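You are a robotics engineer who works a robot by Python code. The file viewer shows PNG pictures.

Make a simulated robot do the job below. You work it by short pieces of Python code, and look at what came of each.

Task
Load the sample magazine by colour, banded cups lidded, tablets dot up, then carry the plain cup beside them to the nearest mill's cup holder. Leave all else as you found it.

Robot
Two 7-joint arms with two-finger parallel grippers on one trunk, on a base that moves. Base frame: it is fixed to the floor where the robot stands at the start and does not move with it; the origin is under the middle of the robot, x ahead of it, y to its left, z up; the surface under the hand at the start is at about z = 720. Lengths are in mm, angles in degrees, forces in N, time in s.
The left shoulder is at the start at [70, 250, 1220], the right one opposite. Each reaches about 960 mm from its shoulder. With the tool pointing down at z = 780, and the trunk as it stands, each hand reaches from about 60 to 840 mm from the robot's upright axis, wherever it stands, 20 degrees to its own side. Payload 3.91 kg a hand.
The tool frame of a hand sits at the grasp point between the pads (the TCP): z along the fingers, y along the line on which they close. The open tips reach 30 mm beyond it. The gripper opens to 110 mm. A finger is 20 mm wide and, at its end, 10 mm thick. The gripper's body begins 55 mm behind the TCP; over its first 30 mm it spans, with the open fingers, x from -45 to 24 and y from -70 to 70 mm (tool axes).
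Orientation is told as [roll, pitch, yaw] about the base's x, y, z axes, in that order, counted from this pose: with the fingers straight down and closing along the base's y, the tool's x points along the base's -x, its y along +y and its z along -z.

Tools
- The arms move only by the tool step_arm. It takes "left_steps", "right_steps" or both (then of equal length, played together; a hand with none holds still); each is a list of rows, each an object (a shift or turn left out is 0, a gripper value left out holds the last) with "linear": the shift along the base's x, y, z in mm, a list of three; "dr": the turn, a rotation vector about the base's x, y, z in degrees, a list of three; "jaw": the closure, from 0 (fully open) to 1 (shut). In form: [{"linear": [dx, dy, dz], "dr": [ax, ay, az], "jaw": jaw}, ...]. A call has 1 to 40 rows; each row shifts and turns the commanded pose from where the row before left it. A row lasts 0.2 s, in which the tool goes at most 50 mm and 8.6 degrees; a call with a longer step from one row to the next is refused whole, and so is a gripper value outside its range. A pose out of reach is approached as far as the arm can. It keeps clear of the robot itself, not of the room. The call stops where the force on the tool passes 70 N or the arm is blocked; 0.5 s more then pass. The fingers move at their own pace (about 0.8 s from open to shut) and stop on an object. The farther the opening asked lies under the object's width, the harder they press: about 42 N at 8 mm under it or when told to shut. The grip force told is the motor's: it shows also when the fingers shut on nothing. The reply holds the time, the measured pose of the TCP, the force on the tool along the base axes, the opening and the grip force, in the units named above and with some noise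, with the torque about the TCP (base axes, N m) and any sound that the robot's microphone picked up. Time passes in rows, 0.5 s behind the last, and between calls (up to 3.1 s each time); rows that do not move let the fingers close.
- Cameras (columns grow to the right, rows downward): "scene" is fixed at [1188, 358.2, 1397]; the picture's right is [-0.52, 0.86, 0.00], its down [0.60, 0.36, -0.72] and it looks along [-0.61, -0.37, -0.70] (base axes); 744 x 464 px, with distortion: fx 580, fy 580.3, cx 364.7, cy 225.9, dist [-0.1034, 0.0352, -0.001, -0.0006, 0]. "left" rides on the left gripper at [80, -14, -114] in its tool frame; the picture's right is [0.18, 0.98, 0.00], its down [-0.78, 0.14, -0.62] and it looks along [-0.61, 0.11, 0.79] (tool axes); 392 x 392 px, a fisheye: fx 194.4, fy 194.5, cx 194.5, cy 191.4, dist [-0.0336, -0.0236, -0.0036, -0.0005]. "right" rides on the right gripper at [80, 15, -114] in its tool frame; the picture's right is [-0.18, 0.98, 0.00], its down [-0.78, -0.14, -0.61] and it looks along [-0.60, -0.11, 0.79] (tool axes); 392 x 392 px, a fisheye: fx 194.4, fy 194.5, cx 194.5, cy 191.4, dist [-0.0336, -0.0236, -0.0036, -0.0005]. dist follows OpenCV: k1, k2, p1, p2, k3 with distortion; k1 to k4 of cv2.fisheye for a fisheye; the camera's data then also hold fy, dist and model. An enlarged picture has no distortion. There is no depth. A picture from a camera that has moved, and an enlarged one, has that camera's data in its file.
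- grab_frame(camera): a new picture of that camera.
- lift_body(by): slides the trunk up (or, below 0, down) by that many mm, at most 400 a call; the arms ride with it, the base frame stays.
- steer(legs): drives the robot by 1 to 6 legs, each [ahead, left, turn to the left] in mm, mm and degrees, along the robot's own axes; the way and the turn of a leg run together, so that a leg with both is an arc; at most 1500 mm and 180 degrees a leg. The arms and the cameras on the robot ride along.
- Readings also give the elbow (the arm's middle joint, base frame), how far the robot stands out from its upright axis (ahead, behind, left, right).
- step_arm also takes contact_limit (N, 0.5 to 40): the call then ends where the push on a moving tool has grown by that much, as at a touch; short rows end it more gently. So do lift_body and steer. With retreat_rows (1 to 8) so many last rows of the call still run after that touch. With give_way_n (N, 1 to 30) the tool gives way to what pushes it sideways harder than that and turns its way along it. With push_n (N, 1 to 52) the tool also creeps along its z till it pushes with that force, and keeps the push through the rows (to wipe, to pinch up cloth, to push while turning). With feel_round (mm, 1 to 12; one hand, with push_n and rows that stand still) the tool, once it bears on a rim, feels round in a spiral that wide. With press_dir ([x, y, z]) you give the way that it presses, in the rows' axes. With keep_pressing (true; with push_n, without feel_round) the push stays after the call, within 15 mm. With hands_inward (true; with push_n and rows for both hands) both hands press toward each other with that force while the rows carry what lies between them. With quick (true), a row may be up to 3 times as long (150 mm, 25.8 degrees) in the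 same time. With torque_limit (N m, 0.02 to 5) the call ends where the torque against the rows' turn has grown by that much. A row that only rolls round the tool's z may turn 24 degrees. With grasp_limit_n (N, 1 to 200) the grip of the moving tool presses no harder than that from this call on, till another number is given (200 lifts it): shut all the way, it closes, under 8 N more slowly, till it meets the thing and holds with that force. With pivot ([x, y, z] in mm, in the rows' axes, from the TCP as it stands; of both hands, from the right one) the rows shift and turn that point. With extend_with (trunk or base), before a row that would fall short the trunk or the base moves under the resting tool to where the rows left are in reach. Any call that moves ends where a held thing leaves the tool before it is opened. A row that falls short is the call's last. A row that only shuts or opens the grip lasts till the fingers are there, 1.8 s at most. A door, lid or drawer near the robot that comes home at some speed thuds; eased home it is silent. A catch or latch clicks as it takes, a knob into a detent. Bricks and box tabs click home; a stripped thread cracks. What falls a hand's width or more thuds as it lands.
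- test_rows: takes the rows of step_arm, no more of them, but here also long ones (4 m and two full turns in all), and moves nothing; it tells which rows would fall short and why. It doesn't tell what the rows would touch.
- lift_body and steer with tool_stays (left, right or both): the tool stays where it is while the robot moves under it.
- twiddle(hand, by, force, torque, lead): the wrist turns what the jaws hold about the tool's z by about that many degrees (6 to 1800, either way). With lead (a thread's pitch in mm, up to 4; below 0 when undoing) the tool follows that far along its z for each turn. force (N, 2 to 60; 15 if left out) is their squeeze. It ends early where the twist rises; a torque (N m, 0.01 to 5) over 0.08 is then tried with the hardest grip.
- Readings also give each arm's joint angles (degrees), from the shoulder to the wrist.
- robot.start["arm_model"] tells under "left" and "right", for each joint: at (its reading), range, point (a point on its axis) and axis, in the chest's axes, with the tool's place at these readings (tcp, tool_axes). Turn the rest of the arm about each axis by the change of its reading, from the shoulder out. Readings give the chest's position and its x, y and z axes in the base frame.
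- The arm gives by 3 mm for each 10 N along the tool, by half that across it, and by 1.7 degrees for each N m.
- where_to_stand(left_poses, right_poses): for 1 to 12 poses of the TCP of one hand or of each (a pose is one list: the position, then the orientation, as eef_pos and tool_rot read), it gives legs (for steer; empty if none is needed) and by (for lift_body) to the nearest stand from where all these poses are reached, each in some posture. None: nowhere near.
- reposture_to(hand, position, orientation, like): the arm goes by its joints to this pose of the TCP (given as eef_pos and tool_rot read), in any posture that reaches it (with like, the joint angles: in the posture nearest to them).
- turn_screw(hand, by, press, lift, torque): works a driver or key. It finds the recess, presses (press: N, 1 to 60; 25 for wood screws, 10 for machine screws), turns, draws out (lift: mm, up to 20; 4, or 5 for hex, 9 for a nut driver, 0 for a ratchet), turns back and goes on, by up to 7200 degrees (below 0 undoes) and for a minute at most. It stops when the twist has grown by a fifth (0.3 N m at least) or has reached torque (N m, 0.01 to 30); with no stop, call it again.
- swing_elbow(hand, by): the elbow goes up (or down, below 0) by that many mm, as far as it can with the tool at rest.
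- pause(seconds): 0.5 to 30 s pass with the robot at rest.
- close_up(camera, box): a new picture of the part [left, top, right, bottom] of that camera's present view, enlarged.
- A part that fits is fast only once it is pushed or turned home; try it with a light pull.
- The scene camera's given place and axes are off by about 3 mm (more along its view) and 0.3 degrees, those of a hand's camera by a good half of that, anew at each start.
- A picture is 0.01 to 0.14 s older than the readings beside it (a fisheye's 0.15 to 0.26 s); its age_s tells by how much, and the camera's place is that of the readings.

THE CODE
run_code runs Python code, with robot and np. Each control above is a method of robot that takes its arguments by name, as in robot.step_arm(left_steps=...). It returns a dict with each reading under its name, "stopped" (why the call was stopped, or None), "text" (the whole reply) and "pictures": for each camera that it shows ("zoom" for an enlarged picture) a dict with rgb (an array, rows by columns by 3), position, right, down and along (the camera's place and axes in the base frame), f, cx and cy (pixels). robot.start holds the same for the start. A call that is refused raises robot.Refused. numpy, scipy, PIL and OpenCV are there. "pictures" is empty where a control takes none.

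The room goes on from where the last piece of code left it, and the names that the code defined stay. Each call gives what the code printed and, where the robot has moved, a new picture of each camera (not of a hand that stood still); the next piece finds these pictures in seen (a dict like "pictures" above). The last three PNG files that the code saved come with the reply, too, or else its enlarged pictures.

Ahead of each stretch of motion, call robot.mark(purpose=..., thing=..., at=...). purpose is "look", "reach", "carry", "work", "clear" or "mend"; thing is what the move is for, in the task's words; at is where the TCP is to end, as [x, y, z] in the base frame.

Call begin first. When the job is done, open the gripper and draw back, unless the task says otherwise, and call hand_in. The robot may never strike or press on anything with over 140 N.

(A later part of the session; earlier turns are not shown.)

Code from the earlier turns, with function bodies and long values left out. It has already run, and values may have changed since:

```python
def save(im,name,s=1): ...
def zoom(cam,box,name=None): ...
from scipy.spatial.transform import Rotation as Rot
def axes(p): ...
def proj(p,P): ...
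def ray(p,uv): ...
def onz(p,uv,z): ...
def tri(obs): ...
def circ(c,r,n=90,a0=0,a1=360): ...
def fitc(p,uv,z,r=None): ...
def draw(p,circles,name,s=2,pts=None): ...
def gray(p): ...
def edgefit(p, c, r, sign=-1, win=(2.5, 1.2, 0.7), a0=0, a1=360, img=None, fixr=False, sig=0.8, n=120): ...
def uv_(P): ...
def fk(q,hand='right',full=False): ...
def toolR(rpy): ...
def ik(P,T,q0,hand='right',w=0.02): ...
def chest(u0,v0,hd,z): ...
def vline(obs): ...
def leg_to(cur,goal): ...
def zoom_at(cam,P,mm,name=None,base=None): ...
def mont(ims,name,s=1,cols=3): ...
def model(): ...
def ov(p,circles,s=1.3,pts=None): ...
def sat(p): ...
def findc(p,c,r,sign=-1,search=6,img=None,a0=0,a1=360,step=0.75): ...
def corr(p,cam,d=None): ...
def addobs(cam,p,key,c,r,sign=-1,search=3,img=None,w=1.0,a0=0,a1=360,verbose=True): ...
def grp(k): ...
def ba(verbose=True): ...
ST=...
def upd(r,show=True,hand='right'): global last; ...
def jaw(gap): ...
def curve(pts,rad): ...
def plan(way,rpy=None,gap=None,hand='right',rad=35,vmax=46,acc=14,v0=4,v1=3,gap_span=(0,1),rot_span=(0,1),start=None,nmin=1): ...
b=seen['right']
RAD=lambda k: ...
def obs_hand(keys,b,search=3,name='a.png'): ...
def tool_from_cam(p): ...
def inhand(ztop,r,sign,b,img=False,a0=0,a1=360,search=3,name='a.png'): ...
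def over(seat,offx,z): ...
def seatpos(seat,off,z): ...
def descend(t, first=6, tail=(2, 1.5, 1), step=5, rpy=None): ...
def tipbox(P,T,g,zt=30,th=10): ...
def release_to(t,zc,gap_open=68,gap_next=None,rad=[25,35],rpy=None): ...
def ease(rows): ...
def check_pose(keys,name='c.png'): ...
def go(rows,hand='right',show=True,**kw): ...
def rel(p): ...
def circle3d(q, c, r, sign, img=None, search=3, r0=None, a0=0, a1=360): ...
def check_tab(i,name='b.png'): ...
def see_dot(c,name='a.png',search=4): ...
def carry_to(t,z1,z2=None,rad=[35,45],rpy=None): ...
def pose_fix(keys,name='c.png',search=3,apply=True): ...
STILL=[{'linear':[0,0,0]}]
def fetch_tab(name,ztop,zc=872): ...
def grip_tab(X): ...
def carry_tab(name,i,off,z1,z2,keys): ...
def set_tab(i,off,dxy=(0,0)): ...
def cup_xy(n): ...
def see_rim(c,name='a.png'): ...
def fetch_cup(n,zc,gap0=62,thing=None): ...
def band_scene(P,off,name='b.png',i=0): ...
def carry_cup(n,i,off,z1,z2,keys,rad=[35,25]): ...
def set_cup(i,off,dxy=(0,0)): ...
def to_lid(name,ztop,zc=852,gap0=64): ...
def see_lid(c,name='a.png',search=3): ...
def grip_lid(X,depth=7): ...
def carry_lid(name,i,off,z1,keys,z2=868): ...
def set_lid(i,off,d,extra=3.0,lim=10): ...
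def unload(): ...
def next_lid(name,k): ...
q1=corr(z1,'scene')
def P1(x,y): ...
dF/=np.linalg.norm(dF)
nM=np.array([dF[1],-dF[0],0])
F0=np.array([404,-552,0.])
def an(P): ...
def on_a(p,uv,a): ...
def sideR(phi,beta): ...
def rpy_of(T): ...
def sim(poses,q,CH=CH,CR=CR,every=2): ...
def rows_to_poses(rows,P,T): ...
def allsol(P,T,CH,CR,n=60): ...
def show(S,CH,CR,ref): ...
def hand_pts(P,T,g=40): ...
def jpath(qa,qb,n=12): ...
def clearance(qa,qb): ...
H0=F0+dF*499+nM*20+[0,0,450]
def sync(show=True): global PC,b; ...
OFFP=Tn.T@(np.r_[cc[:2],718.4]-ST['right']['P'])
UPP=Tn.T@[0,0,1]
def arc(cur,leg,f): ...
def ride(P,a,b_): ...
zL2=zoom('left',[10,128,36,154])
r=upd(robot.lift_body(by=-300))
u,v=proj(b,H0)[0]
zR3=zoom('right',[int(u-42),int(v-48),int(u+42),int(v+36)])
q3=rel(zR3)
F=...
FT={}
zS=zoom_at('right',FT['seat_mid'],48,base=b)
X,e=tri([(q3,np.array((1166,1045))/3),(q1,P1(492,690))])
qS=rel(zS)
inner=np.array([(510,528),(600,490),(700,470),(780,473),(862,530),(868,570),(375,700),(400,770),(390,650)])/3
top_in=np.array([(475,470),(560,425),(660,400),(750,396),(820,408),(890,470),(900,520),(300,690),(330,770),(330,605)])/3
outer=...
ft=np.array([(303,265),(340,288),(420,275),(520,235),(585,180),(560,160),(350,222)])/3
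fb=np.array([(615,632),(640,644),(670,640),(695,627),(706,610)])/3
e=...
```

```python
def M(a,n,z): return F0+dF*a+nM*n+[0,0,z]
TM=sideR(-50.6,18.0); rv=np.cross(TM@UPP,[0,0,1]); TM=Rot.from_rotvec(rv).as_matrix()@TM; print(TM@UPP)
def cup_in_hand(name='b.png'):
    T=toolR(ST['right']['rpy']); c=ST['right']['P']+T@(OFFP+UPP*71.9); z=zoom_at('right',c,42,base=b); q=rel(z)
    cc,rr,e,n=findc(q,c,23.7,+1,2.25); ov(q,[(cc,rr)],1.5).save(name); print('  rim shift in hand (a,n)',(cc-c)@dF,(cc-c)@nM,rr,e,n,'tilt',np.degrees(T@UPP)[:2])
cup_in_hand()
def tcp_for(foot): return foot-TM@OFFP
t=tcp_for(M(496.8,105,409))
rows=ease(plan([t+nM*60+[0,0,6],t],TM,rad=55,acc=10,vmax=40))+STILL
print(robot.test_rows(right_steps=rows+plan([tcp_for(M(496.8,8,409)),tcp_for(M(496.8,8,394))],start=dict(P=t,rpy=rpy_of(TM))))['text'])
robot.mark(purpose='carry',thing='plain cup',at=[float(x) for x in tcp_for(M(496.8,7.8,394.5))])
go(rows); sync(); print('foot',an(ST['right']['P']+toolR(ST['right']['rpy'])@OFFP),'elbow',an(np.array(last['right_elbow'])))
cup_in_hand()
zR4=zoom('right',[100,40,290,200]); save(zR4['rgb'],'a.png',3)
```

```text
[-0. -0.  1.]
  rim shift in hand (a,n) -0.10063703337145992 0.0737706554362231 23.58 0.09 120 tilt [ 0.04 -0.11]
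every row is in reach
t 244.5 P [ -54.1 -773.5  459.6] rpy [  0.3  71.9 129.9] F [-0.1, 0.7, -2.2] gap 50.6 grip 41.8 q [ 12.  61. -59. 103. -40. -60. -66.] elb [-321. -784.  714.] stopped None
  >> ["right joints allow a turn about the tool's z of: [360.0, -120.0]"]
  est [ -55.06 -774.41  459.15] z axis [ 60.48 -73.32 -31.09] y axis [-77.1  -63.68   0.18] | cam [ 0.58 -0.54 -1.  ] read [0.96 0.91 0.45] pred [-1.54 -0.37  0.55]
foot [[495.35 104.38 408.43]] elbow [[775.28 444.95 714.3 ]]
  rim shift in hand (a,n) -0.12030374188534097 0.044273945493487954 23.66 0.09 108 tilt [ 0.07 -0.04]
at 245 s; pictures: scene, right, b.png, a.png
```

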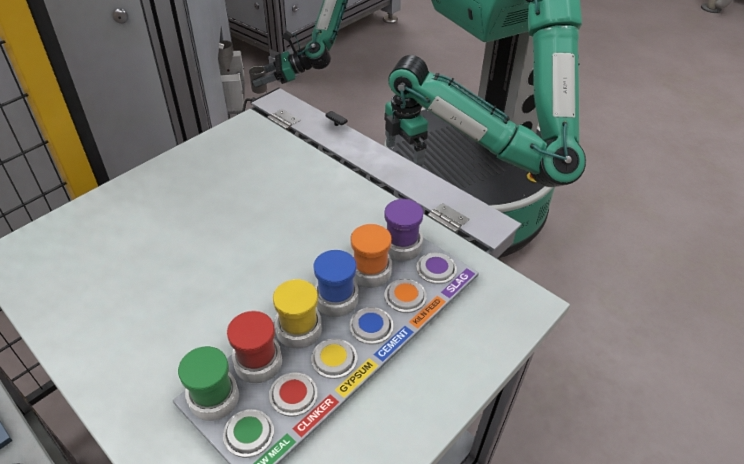

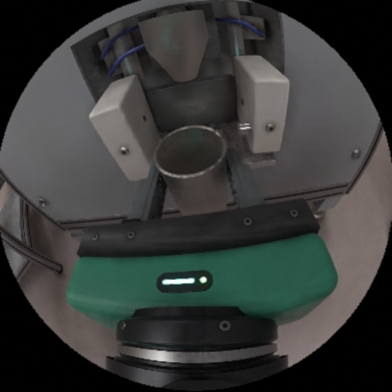

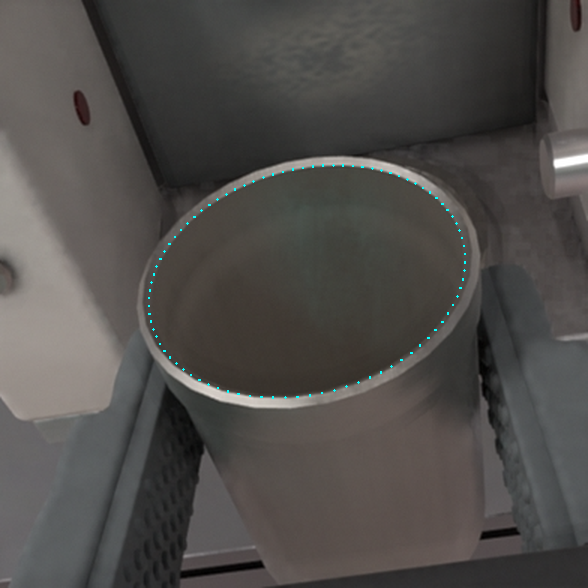

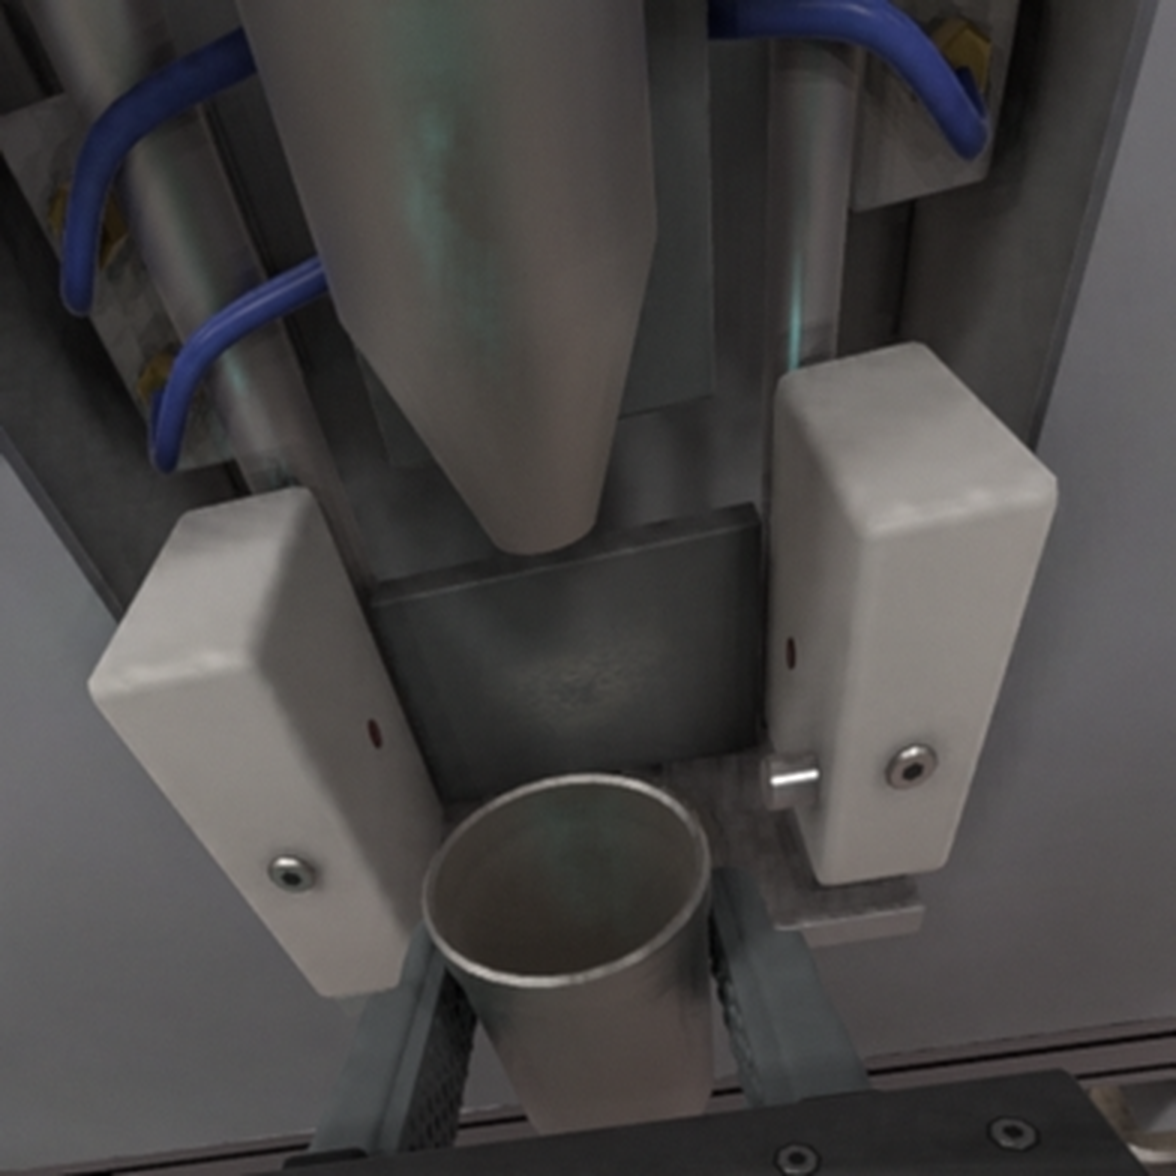

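```python
q4=rel(zR4)
F4={'near_screw':((443,963),(293,877),(470,797)),'far_screw':((1029,851),(912,770),(473,492)),'stud_tip':((928,868),(768,785),None),'red_L':((550,821),(375,734),None),'red_R':(None,(791,653),(288,520)),
'near_bot_out':((519,1123),(322,996),(483,1020)),'plate_R':((1163,1012),(921,904),(482,652)),'far_bot_in':((1027,982),(820,884),None),'mouth':((660,643),(540,554),None)}
for k,(a_,c_,s_) in F4.items():
    out=[k]
    if a_: X,e=tri([(q3,np.array(a_)/3),(q4,np.array(c_)/3)]); out+=['hand',an(X)[0],np.round(e,1)]
    if s_: X,e=tri([(q1,P1(*s_)),(q4,np.array(c_)/3)]); out+=['| scene',an(X)[0],np.round(e,1)]
    print(*out)
zs2=zoom('scene',[205,35,315,105]); qq=corr(zs2,'scene'); ft_=ST['right']['P']+toolR(ST['right']['rpy'])@OFFP
ov(qq,[(ft_+[0,0,72],25),(ft_+[0,0,2],25)],2).save('b.png')
```

```text
near_screw hand [422.43  59.48 451.12] [0. 0.] | scene [419.73  54.22 447.51] [0.9 0.9]
far_screw hand [574.43  56.75 449.19] [0.1 0.1] | scene [576.16  53.1  446.78] [0.8 1. ]
stud_tip hand [543.9   44.03 441.96] [0.5 0.5]
red_L hand [440.55  10.77 455.27] [0.2 0.2]
red_R | scene [557.02   5.49 452.71] [0.5 0.5]
near_bot_out hand [402.59  52.36 395.86] [0. 0.] | scene [401.43  50.1  394.  ] [0.7 0.5]
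plate_R hand [589.72  49.12 392.27] [0.2 0.2] | scene [590.58  47.48 391.11] [0.5 0.4]
far_bot_in hand [558.11  51.15 410.09] [0.1 0.1]
mouth hand [496.23  15.73 493.57] [0.2 0.2]
at 245 s; pictures: b.png
```

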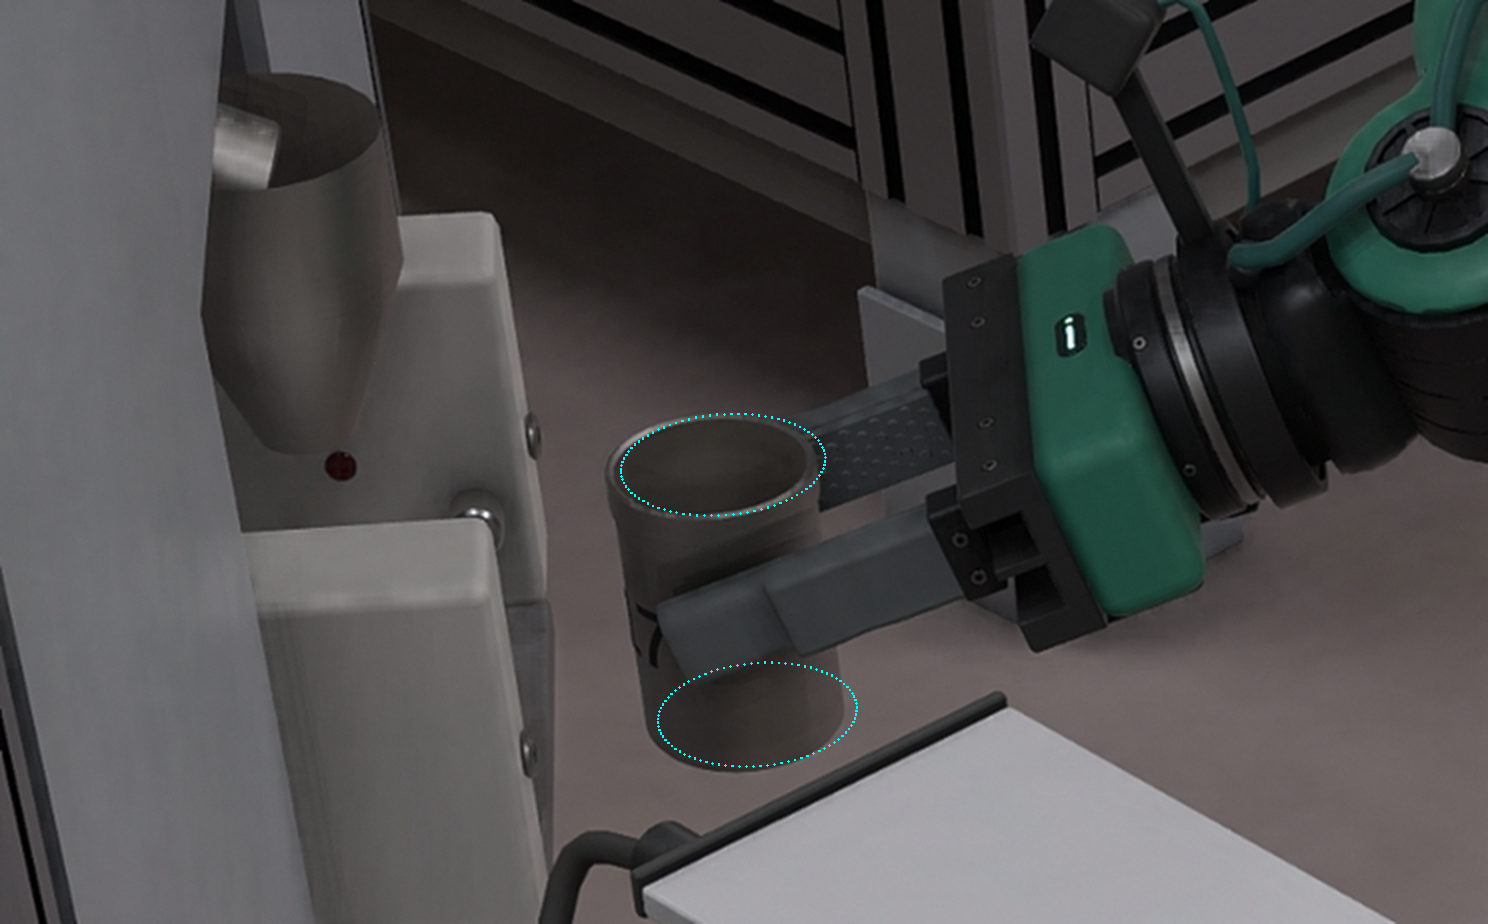

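```python
SEAT=M(497.7,10.5,396)
t=tcp_for(SEAT+[0,0,13.5]); P=ST['right']['P']
rows=plan([t+nM*70,t],TM,rad=20,vmax=10,acc=3,v0=4,v1=1,rot_span=(0,0.3))+STILL
go(rows,contact_limit=10); sync(); ft_=ST['right']['P']+toolR(ST['right']['rpy'])@OFFP; print('foot',an(ft_))
zs2=zoom('scene',[200,38,290,108]); qq=corr(zs2,'scene')
ov(qq,[(ft_-3*nM+[0,0,72],25),(M(497.3,7.8,399.5),37),(M(497.3,7.8,495.5),12)],2).save('b.png')
zR5=zoom('right',[70,40,320,260]); save(zR5['rgb'],'a.png',3)
```

```text
t 248.8 P [   2.2 -849.2  458.2] rpy [  0.2  72.  129.5] F [0.6, 0.5, -2.6] gap 50.6 grip 42.2 q [ 21.  56. -57.  90. -36. -49. -69.] elb [-280. -781.  702.] stopped None
  >> ["right joints allow a turn about the tool's z of: [340.0, -120.0]"]
  est [   2.31 -848.87  459.23] z axis [ 60.27 -73.57 -30.89] y axis [-77.32 -63.41   0.16] | cam [-0.28 -0.15  0.06] read [-0.11 -0.33 -1.03] pred [0.38 0.49 0.97]
foot [[498.33  10.33 408.54]]
at 249 s; pictures: scene, right, b.png, a.png
```

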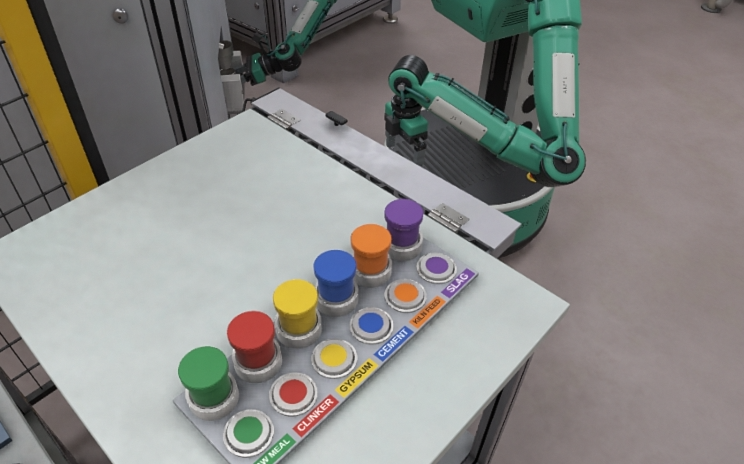

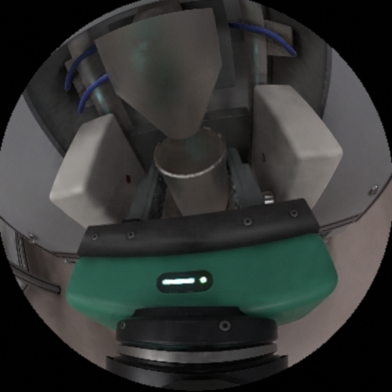

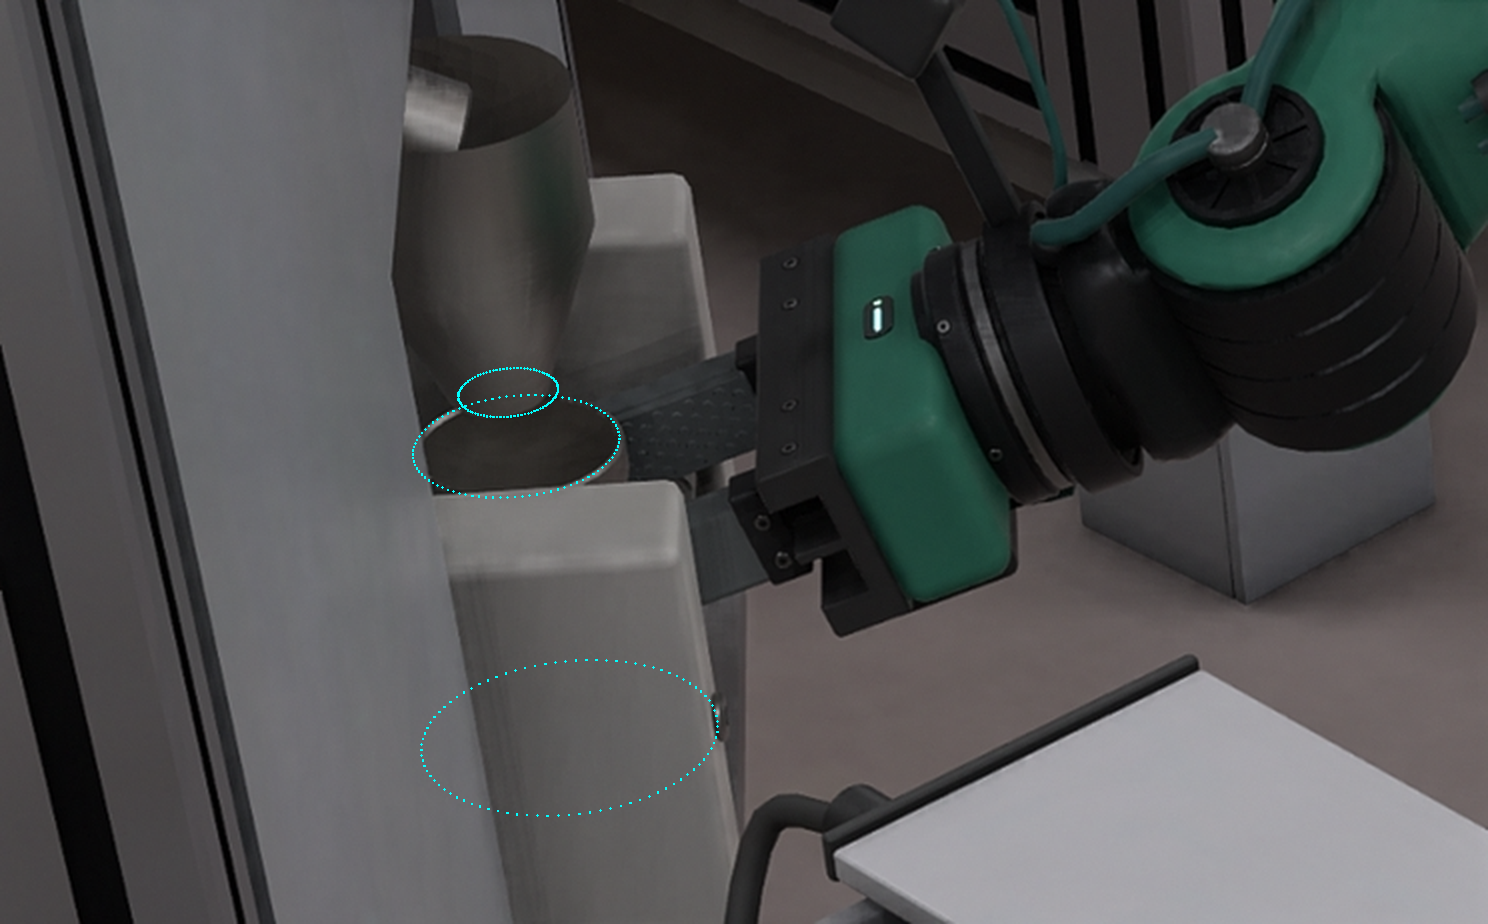

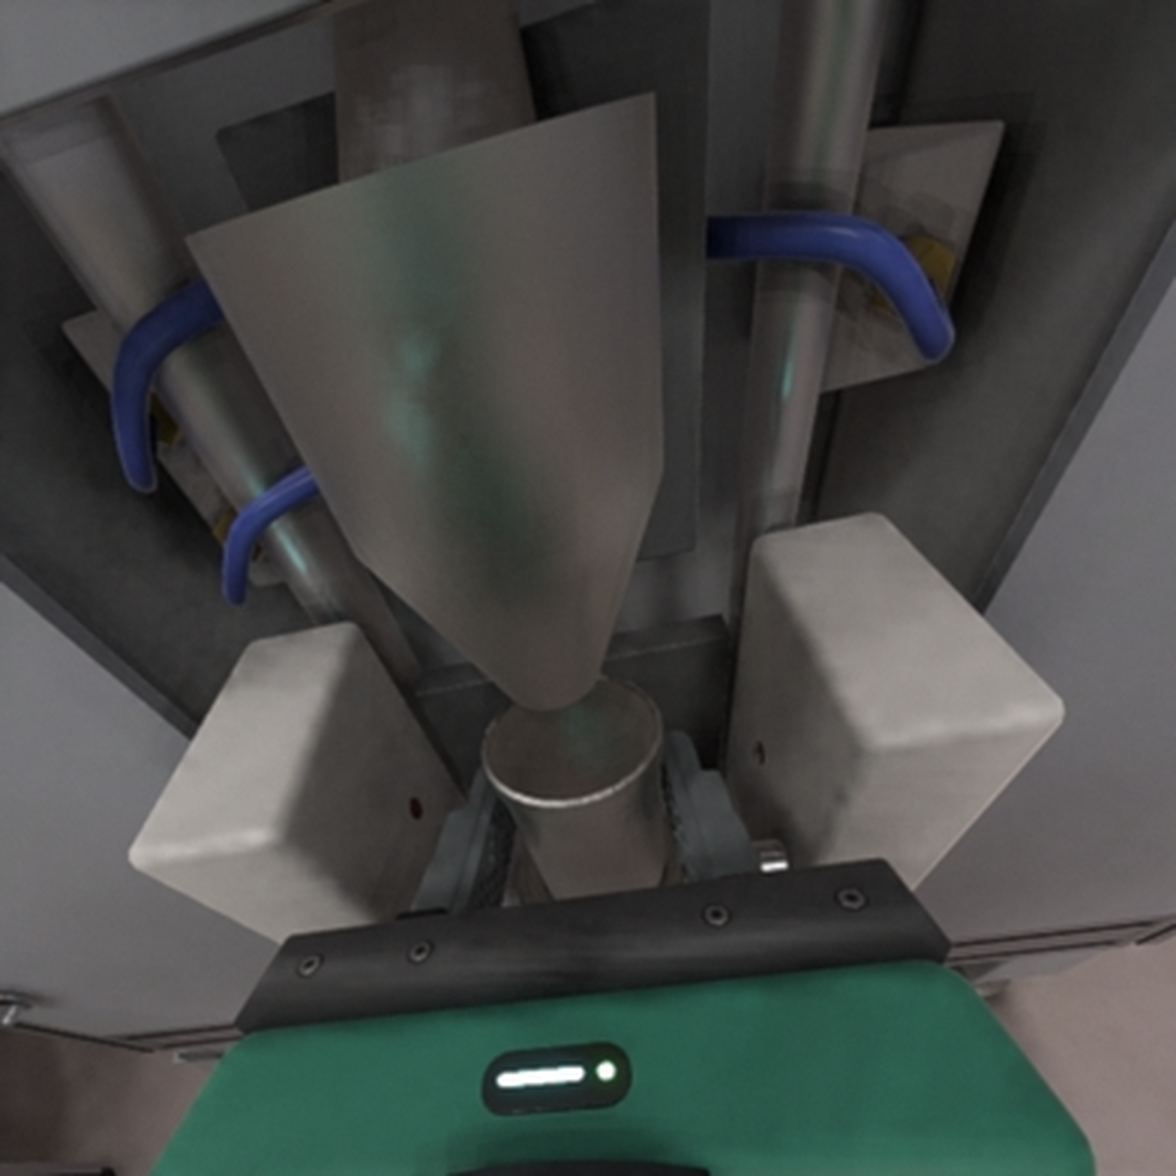

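```python
q6=rel(zR5); T=toolR(ST['right']['rpy']); P=ST['right']['P']
for uv in ((722,775),(752,845),(688,738)):
    d=T.T@ray(q6,np.array(uv)/3)[0]; o=T.T@(q6['position']-P); print('finger edge in tool',o+d*((10-o[0])/d[0]))
X,e=tri([(q4,np.array((817,778))/3),(q6,np.array((786,856))/3)]); print('stud root',an(X),e)
X,e=tri([(q4,np.array((375,734))/3),(q6,np.array((415,807))/3)]); X2,e2=tri([(q4,np.array((791,653))/3),(q6,np.array((759,753))/3)]); print('sensors',an(X),an(X2),e,e2)
t=tcp_for(SEAT+[0,0,-3]); print(t-P)
go(descend(t,first=2,tail=(2,1.5,1.5,1,1),step=2.5,rpy=rpy_of(TM)),contact_limit=6); sync(); ft_=ST['right']['P']+toolR(ST['right']['rpy'])@OFFP; print('foot',an(ft_),'torque',last['right_torque'])
cup_in_hand()
zR6=zoom('right',[130,110,290,240]); save(zR6['rgb'],'a.png',3)
```

```text
finger edge in tool [10.   39.45 -2.23]
finger edge in tool [ 10.    38.99 -32.79]
finger edge in tool [10.   34.52 22.33]
stud root [[560.5   30.32 429.85]] [0.3927552506716779, 0.326778593247012]
sensors [[436.92   2.03 450.12]] [[557.53   1.01 449.48]] [0.6455952696072587, 0.5257410371228] [0.624552606015475, 0.5143860092383725]
[  0.38   0.49 -15.53]
t 250.8 P [   3.1 -848.4  445.6] rpy [  0.4  72.1 129.6] F [0.7, 0.9, -0.1] gap 50.6 grip 42.2 q [ 20.  54. -57.  88. -38. -49. -68.] elb [-280. -774.  692.] stopped None
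  >> ["right joints allow a turn about the tool's z of: [350.0, -120.0]"]
  est [   3.23 -848.42  444.46] z axis [ 60.24 -73.61 -30.88] y axis [-77.35 -63.38   0.2 ] | cam [ 0.67 -0.05 -0.37] read [-0.13  0.02  1.14] pred [-0.54  0.04 -0.76]
foot [[497.35  10.08 393.78]] torque [0.02, -0.02, 0.0]
  rim shift in hand (a,n) -0.1511296882567146 0.10662305224411196 23.8 0.11 93 tilt [-0.01  0.06]
at 251 s; pictures: scene, right, b.png, a.png
```

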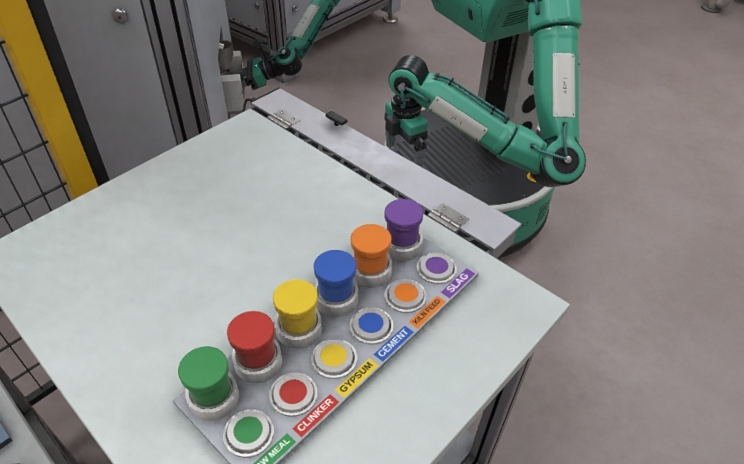

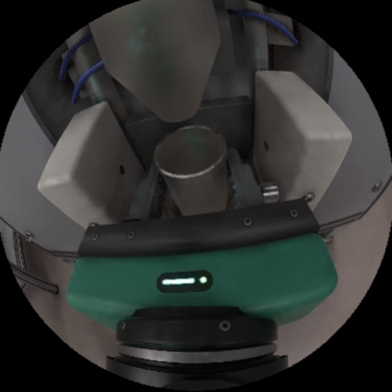

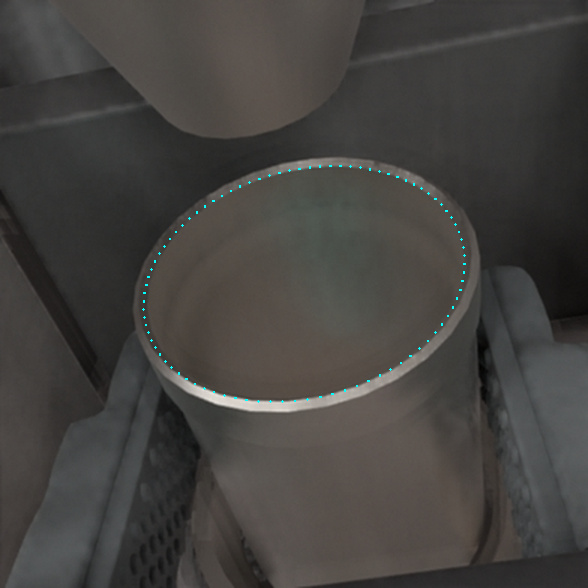

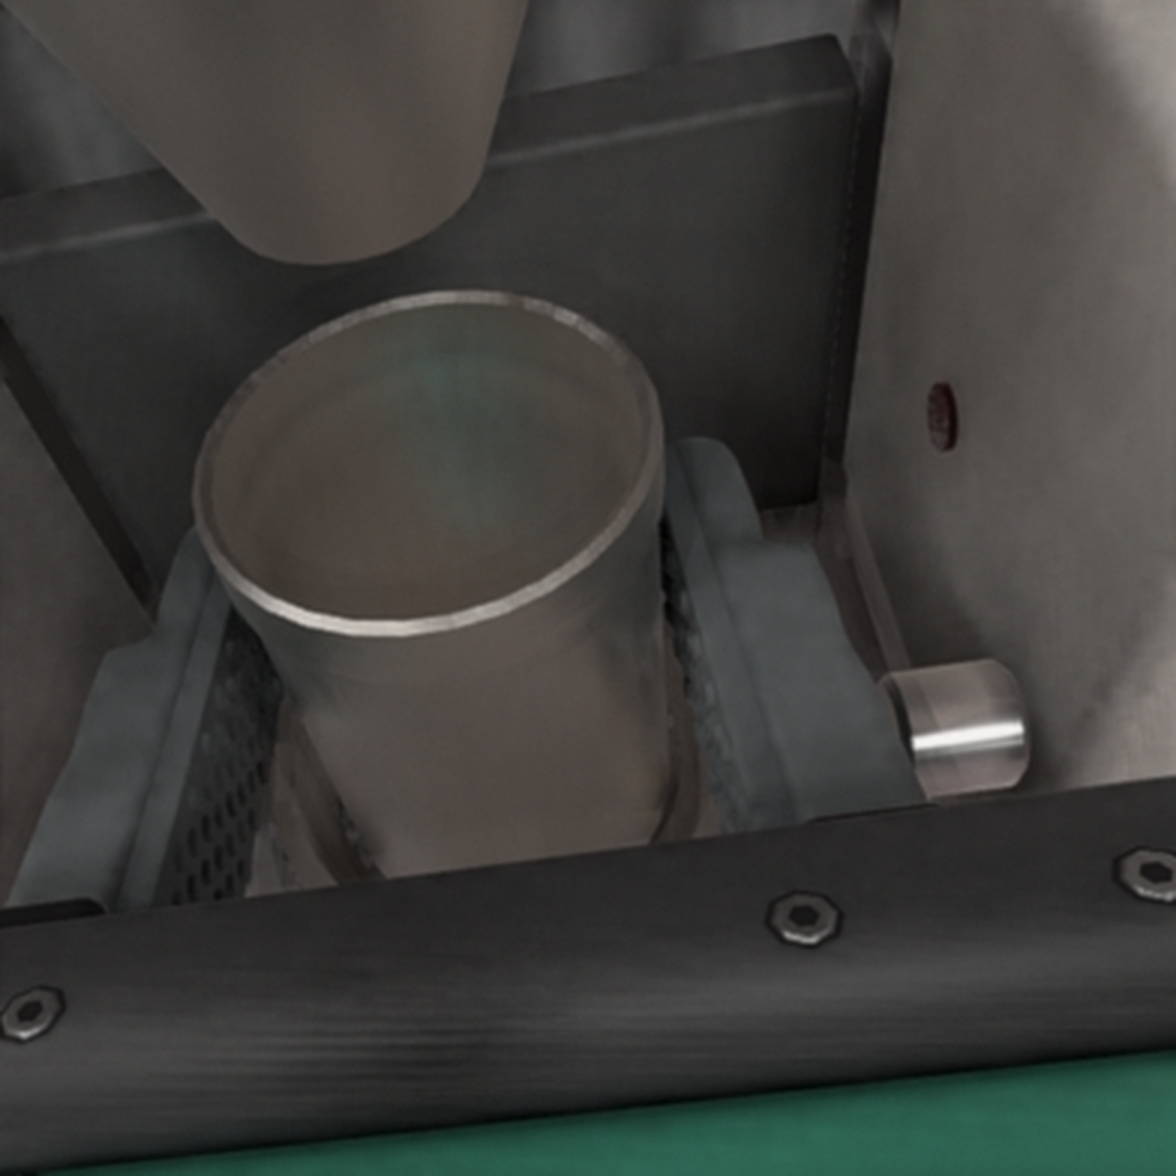

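```python
P=ST['right']['P']; end=P+nM*150+[0,0,55]
robot.mark(purpose='clear',thing='plain cup',at=[float(x) for x in end])
rows=[{'jaw':jaw(57.5)},{'linear':[0,0,0]}]+ease(plan([P+nM*85+[0,0,12],end],TM,rad=30,vmax=22,acc=3,v0=3,gap=110,gap_span=(0.72,1)))+STILL
for r_ in rows: print(np.round(r_.get('linear',[0,0,0])),r_.get('jaw'),end='; ')
go(rows); sync()
zR7=zoom_at('right',SEAT+[0,0,35],75,base=b); save(zR7['rgb'],'a.png',3)
zs2=zoom('scene',[200,38,290,108]); save(zs2['rgb'],'b.png',1.5)
```

```text
[0 0 0] 0.4772727272727273; [0 0 0] None; [-3.  3.  1.] None; [-5.  6.  1.] None; [-6.  8.  1.] None; [-8. 10.  2.] None; [-10.  12.   2.] None; [-12.  15.   3.] None; [-13.  16.   7.] None; [-11.  13.   9.] None; [-9. 10.  9.] None; [-7.  9.  7.] 0.0; [-5.  7.  6.] 0.0; [-4.  5.  4.] 0.0; [-2.  2.  2.] 0.0; [-1.  1.  1.] 0.0; [-0.  0.  0.] 0.0; [0 0 0] None; t 254.9 P [ -92.7 -733.   500.1] rpy [  0.1  71.7 129.3] F [0.0, 0.4, -0.2] gap 110.1 grip 0.0 q [  8.  66. -59. 116. -39. -68. -67.] elb [-348. -795.  747.] stopped None
  >> ["right joints allow a turn about the tool's z of: [360.0, -110.0]"]
  est [ -92.68 -732.79  499.74] z axis [ 60.23 -73.48 -31.18] y axis [-77.32 -63.41   0.09] | cam [-0.68 -0.06 -0.09] read [-0.02 -0.21  0.36] pred [ 0.7   0.28 -0.27]
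at 255 s; pictures: scene, right, a.png, b.png
```

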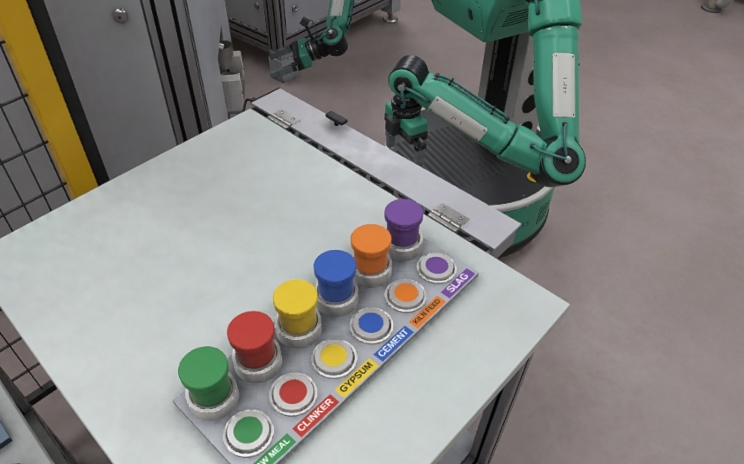

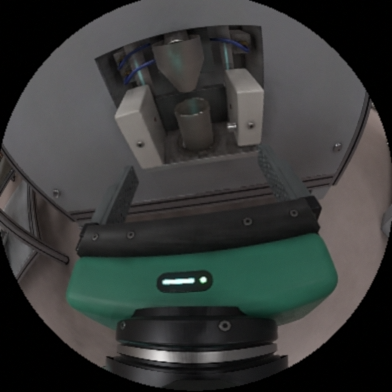

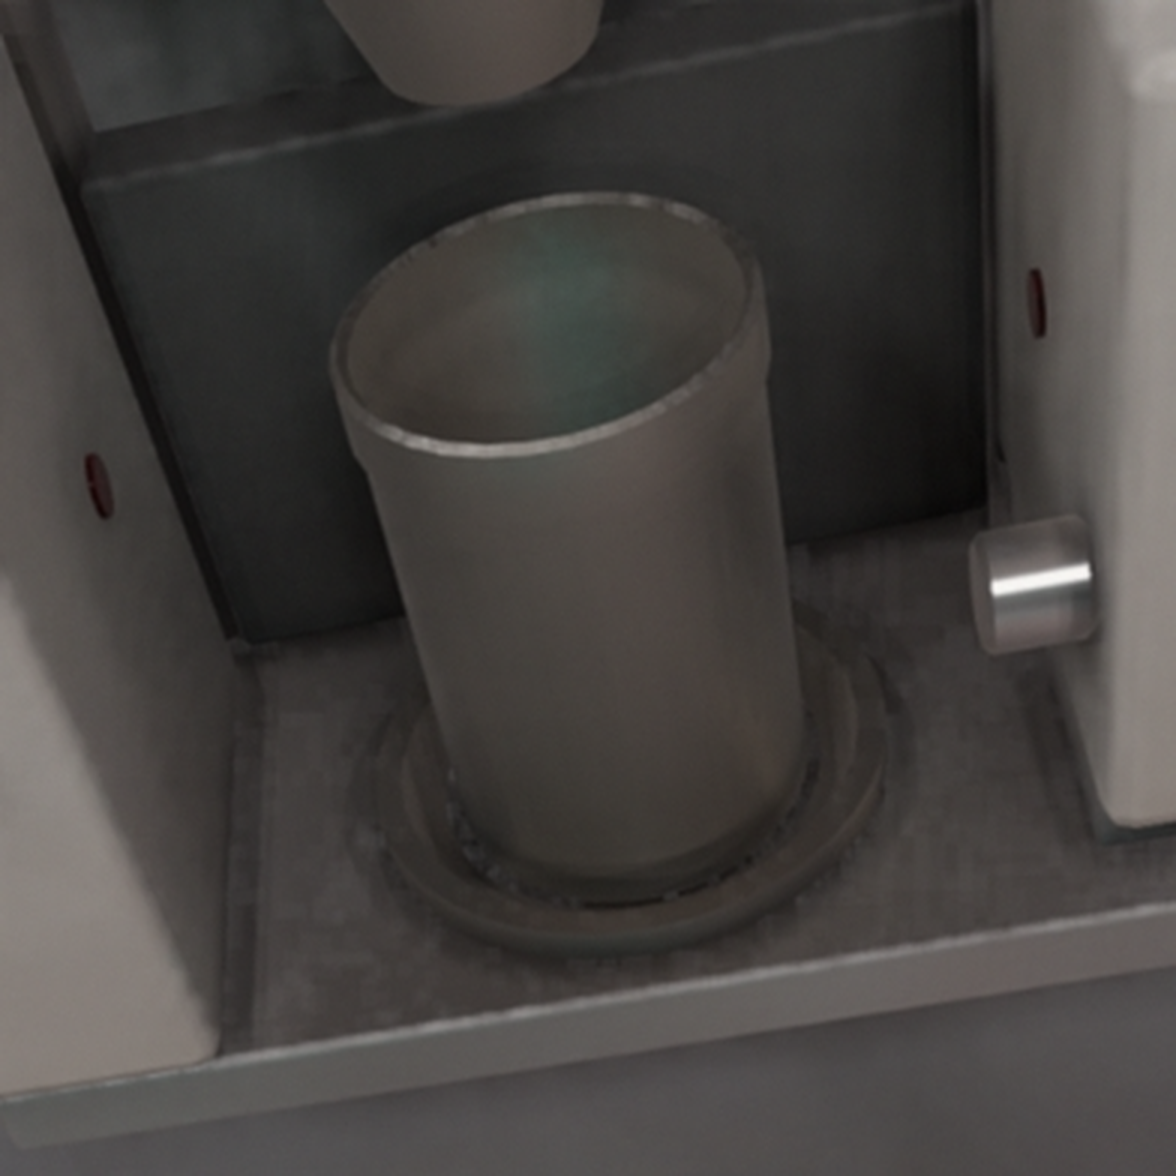

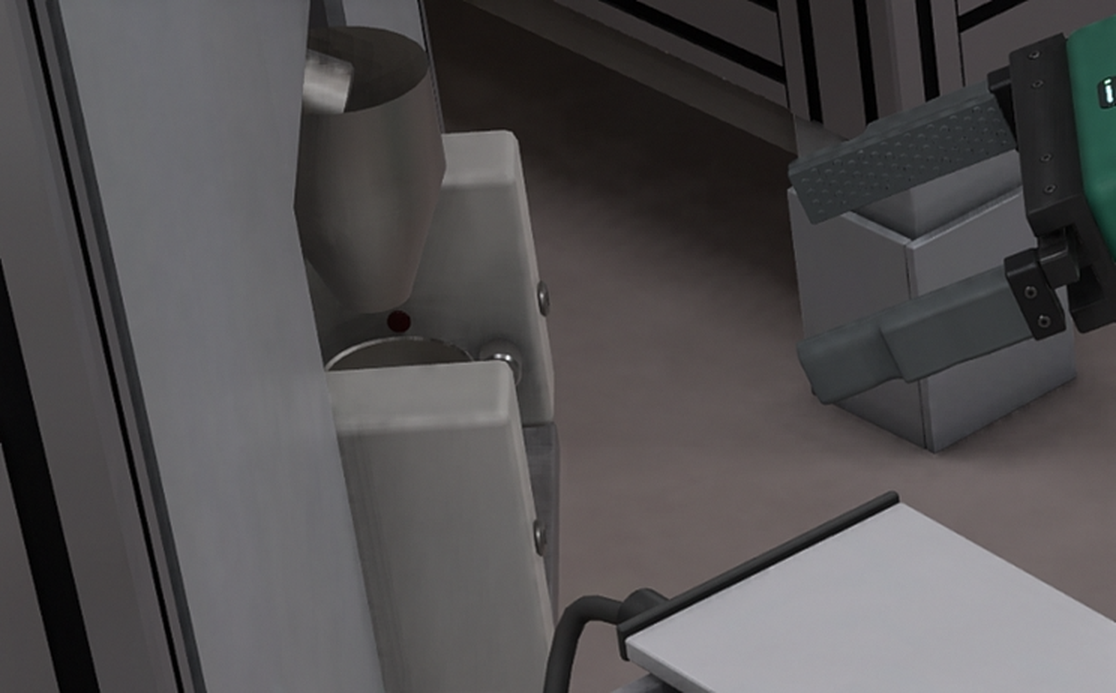

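```python
zm=zoom('scene',[165,185,490,464]); save(zm['rgb'],'a.png',2)
for i in range(6): check_tab(i,'/tmp/x.jpg')
```

```text
tablet 0 off seat [-0.49  0.36] r 17.39 0.01 120
  tablet 1 off seat [0.62 0.96] r 17.47 0.0 120
  tablet 2 off seat [ 0.68 -0.26] r 17.47 0.0 120
  tablet 3 off seat [ 1.16 -0.19] r 17.44 0.0 120
  tablet 4 off seat [0.51 0.8 ] r 17.48 0.0 120
  tablet 5 off seat [1.25 0.51] r 17.43 0.0 120
at 255 s; pictures: a.png
```

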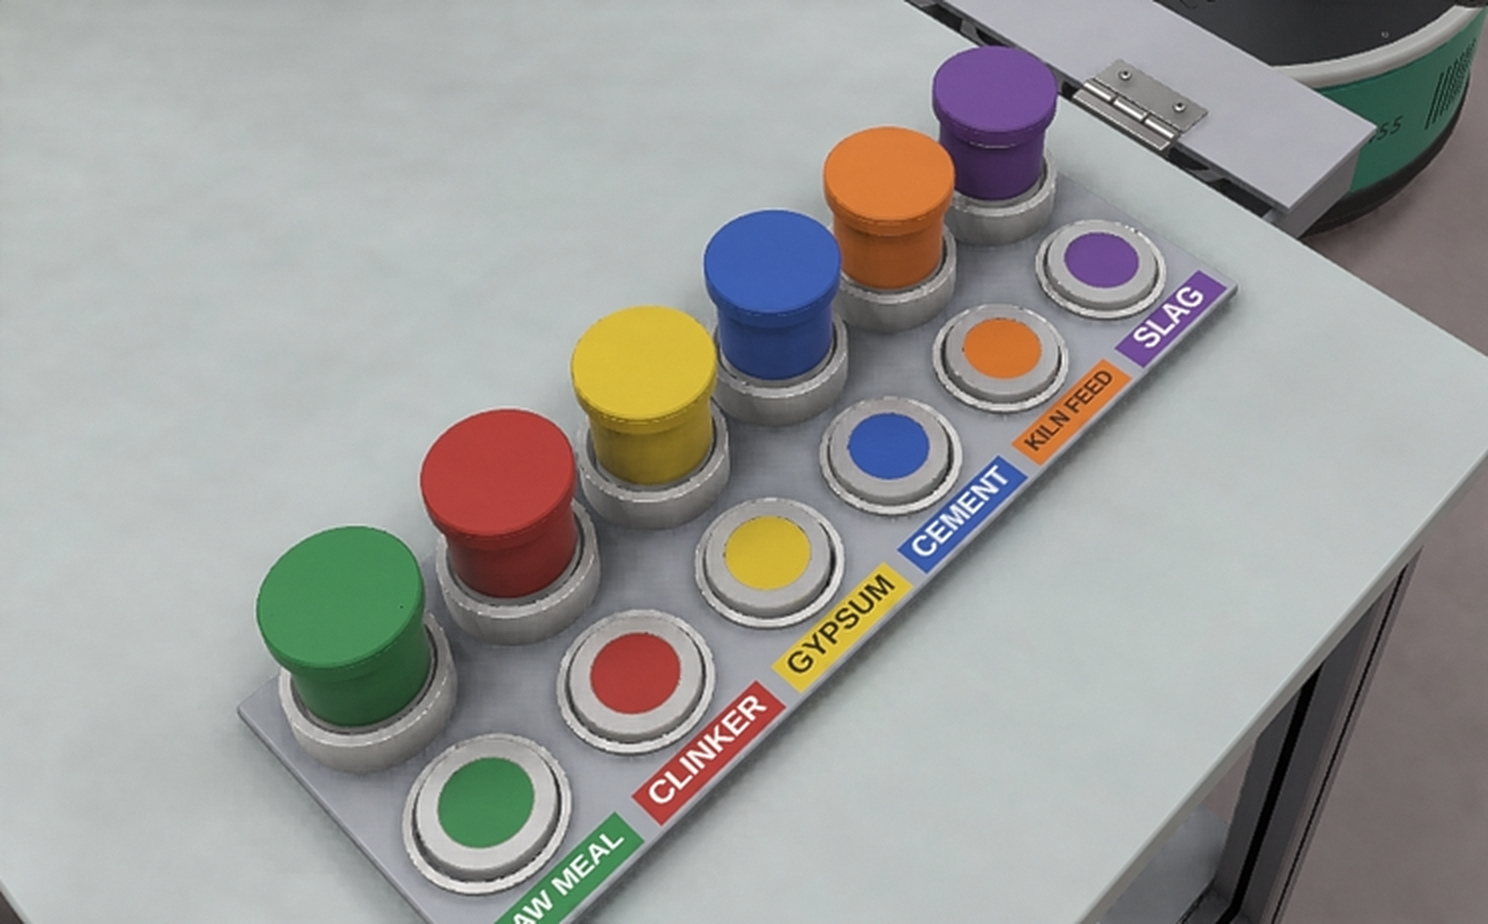

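Request:
hand_in()

```text
Handed in.
```

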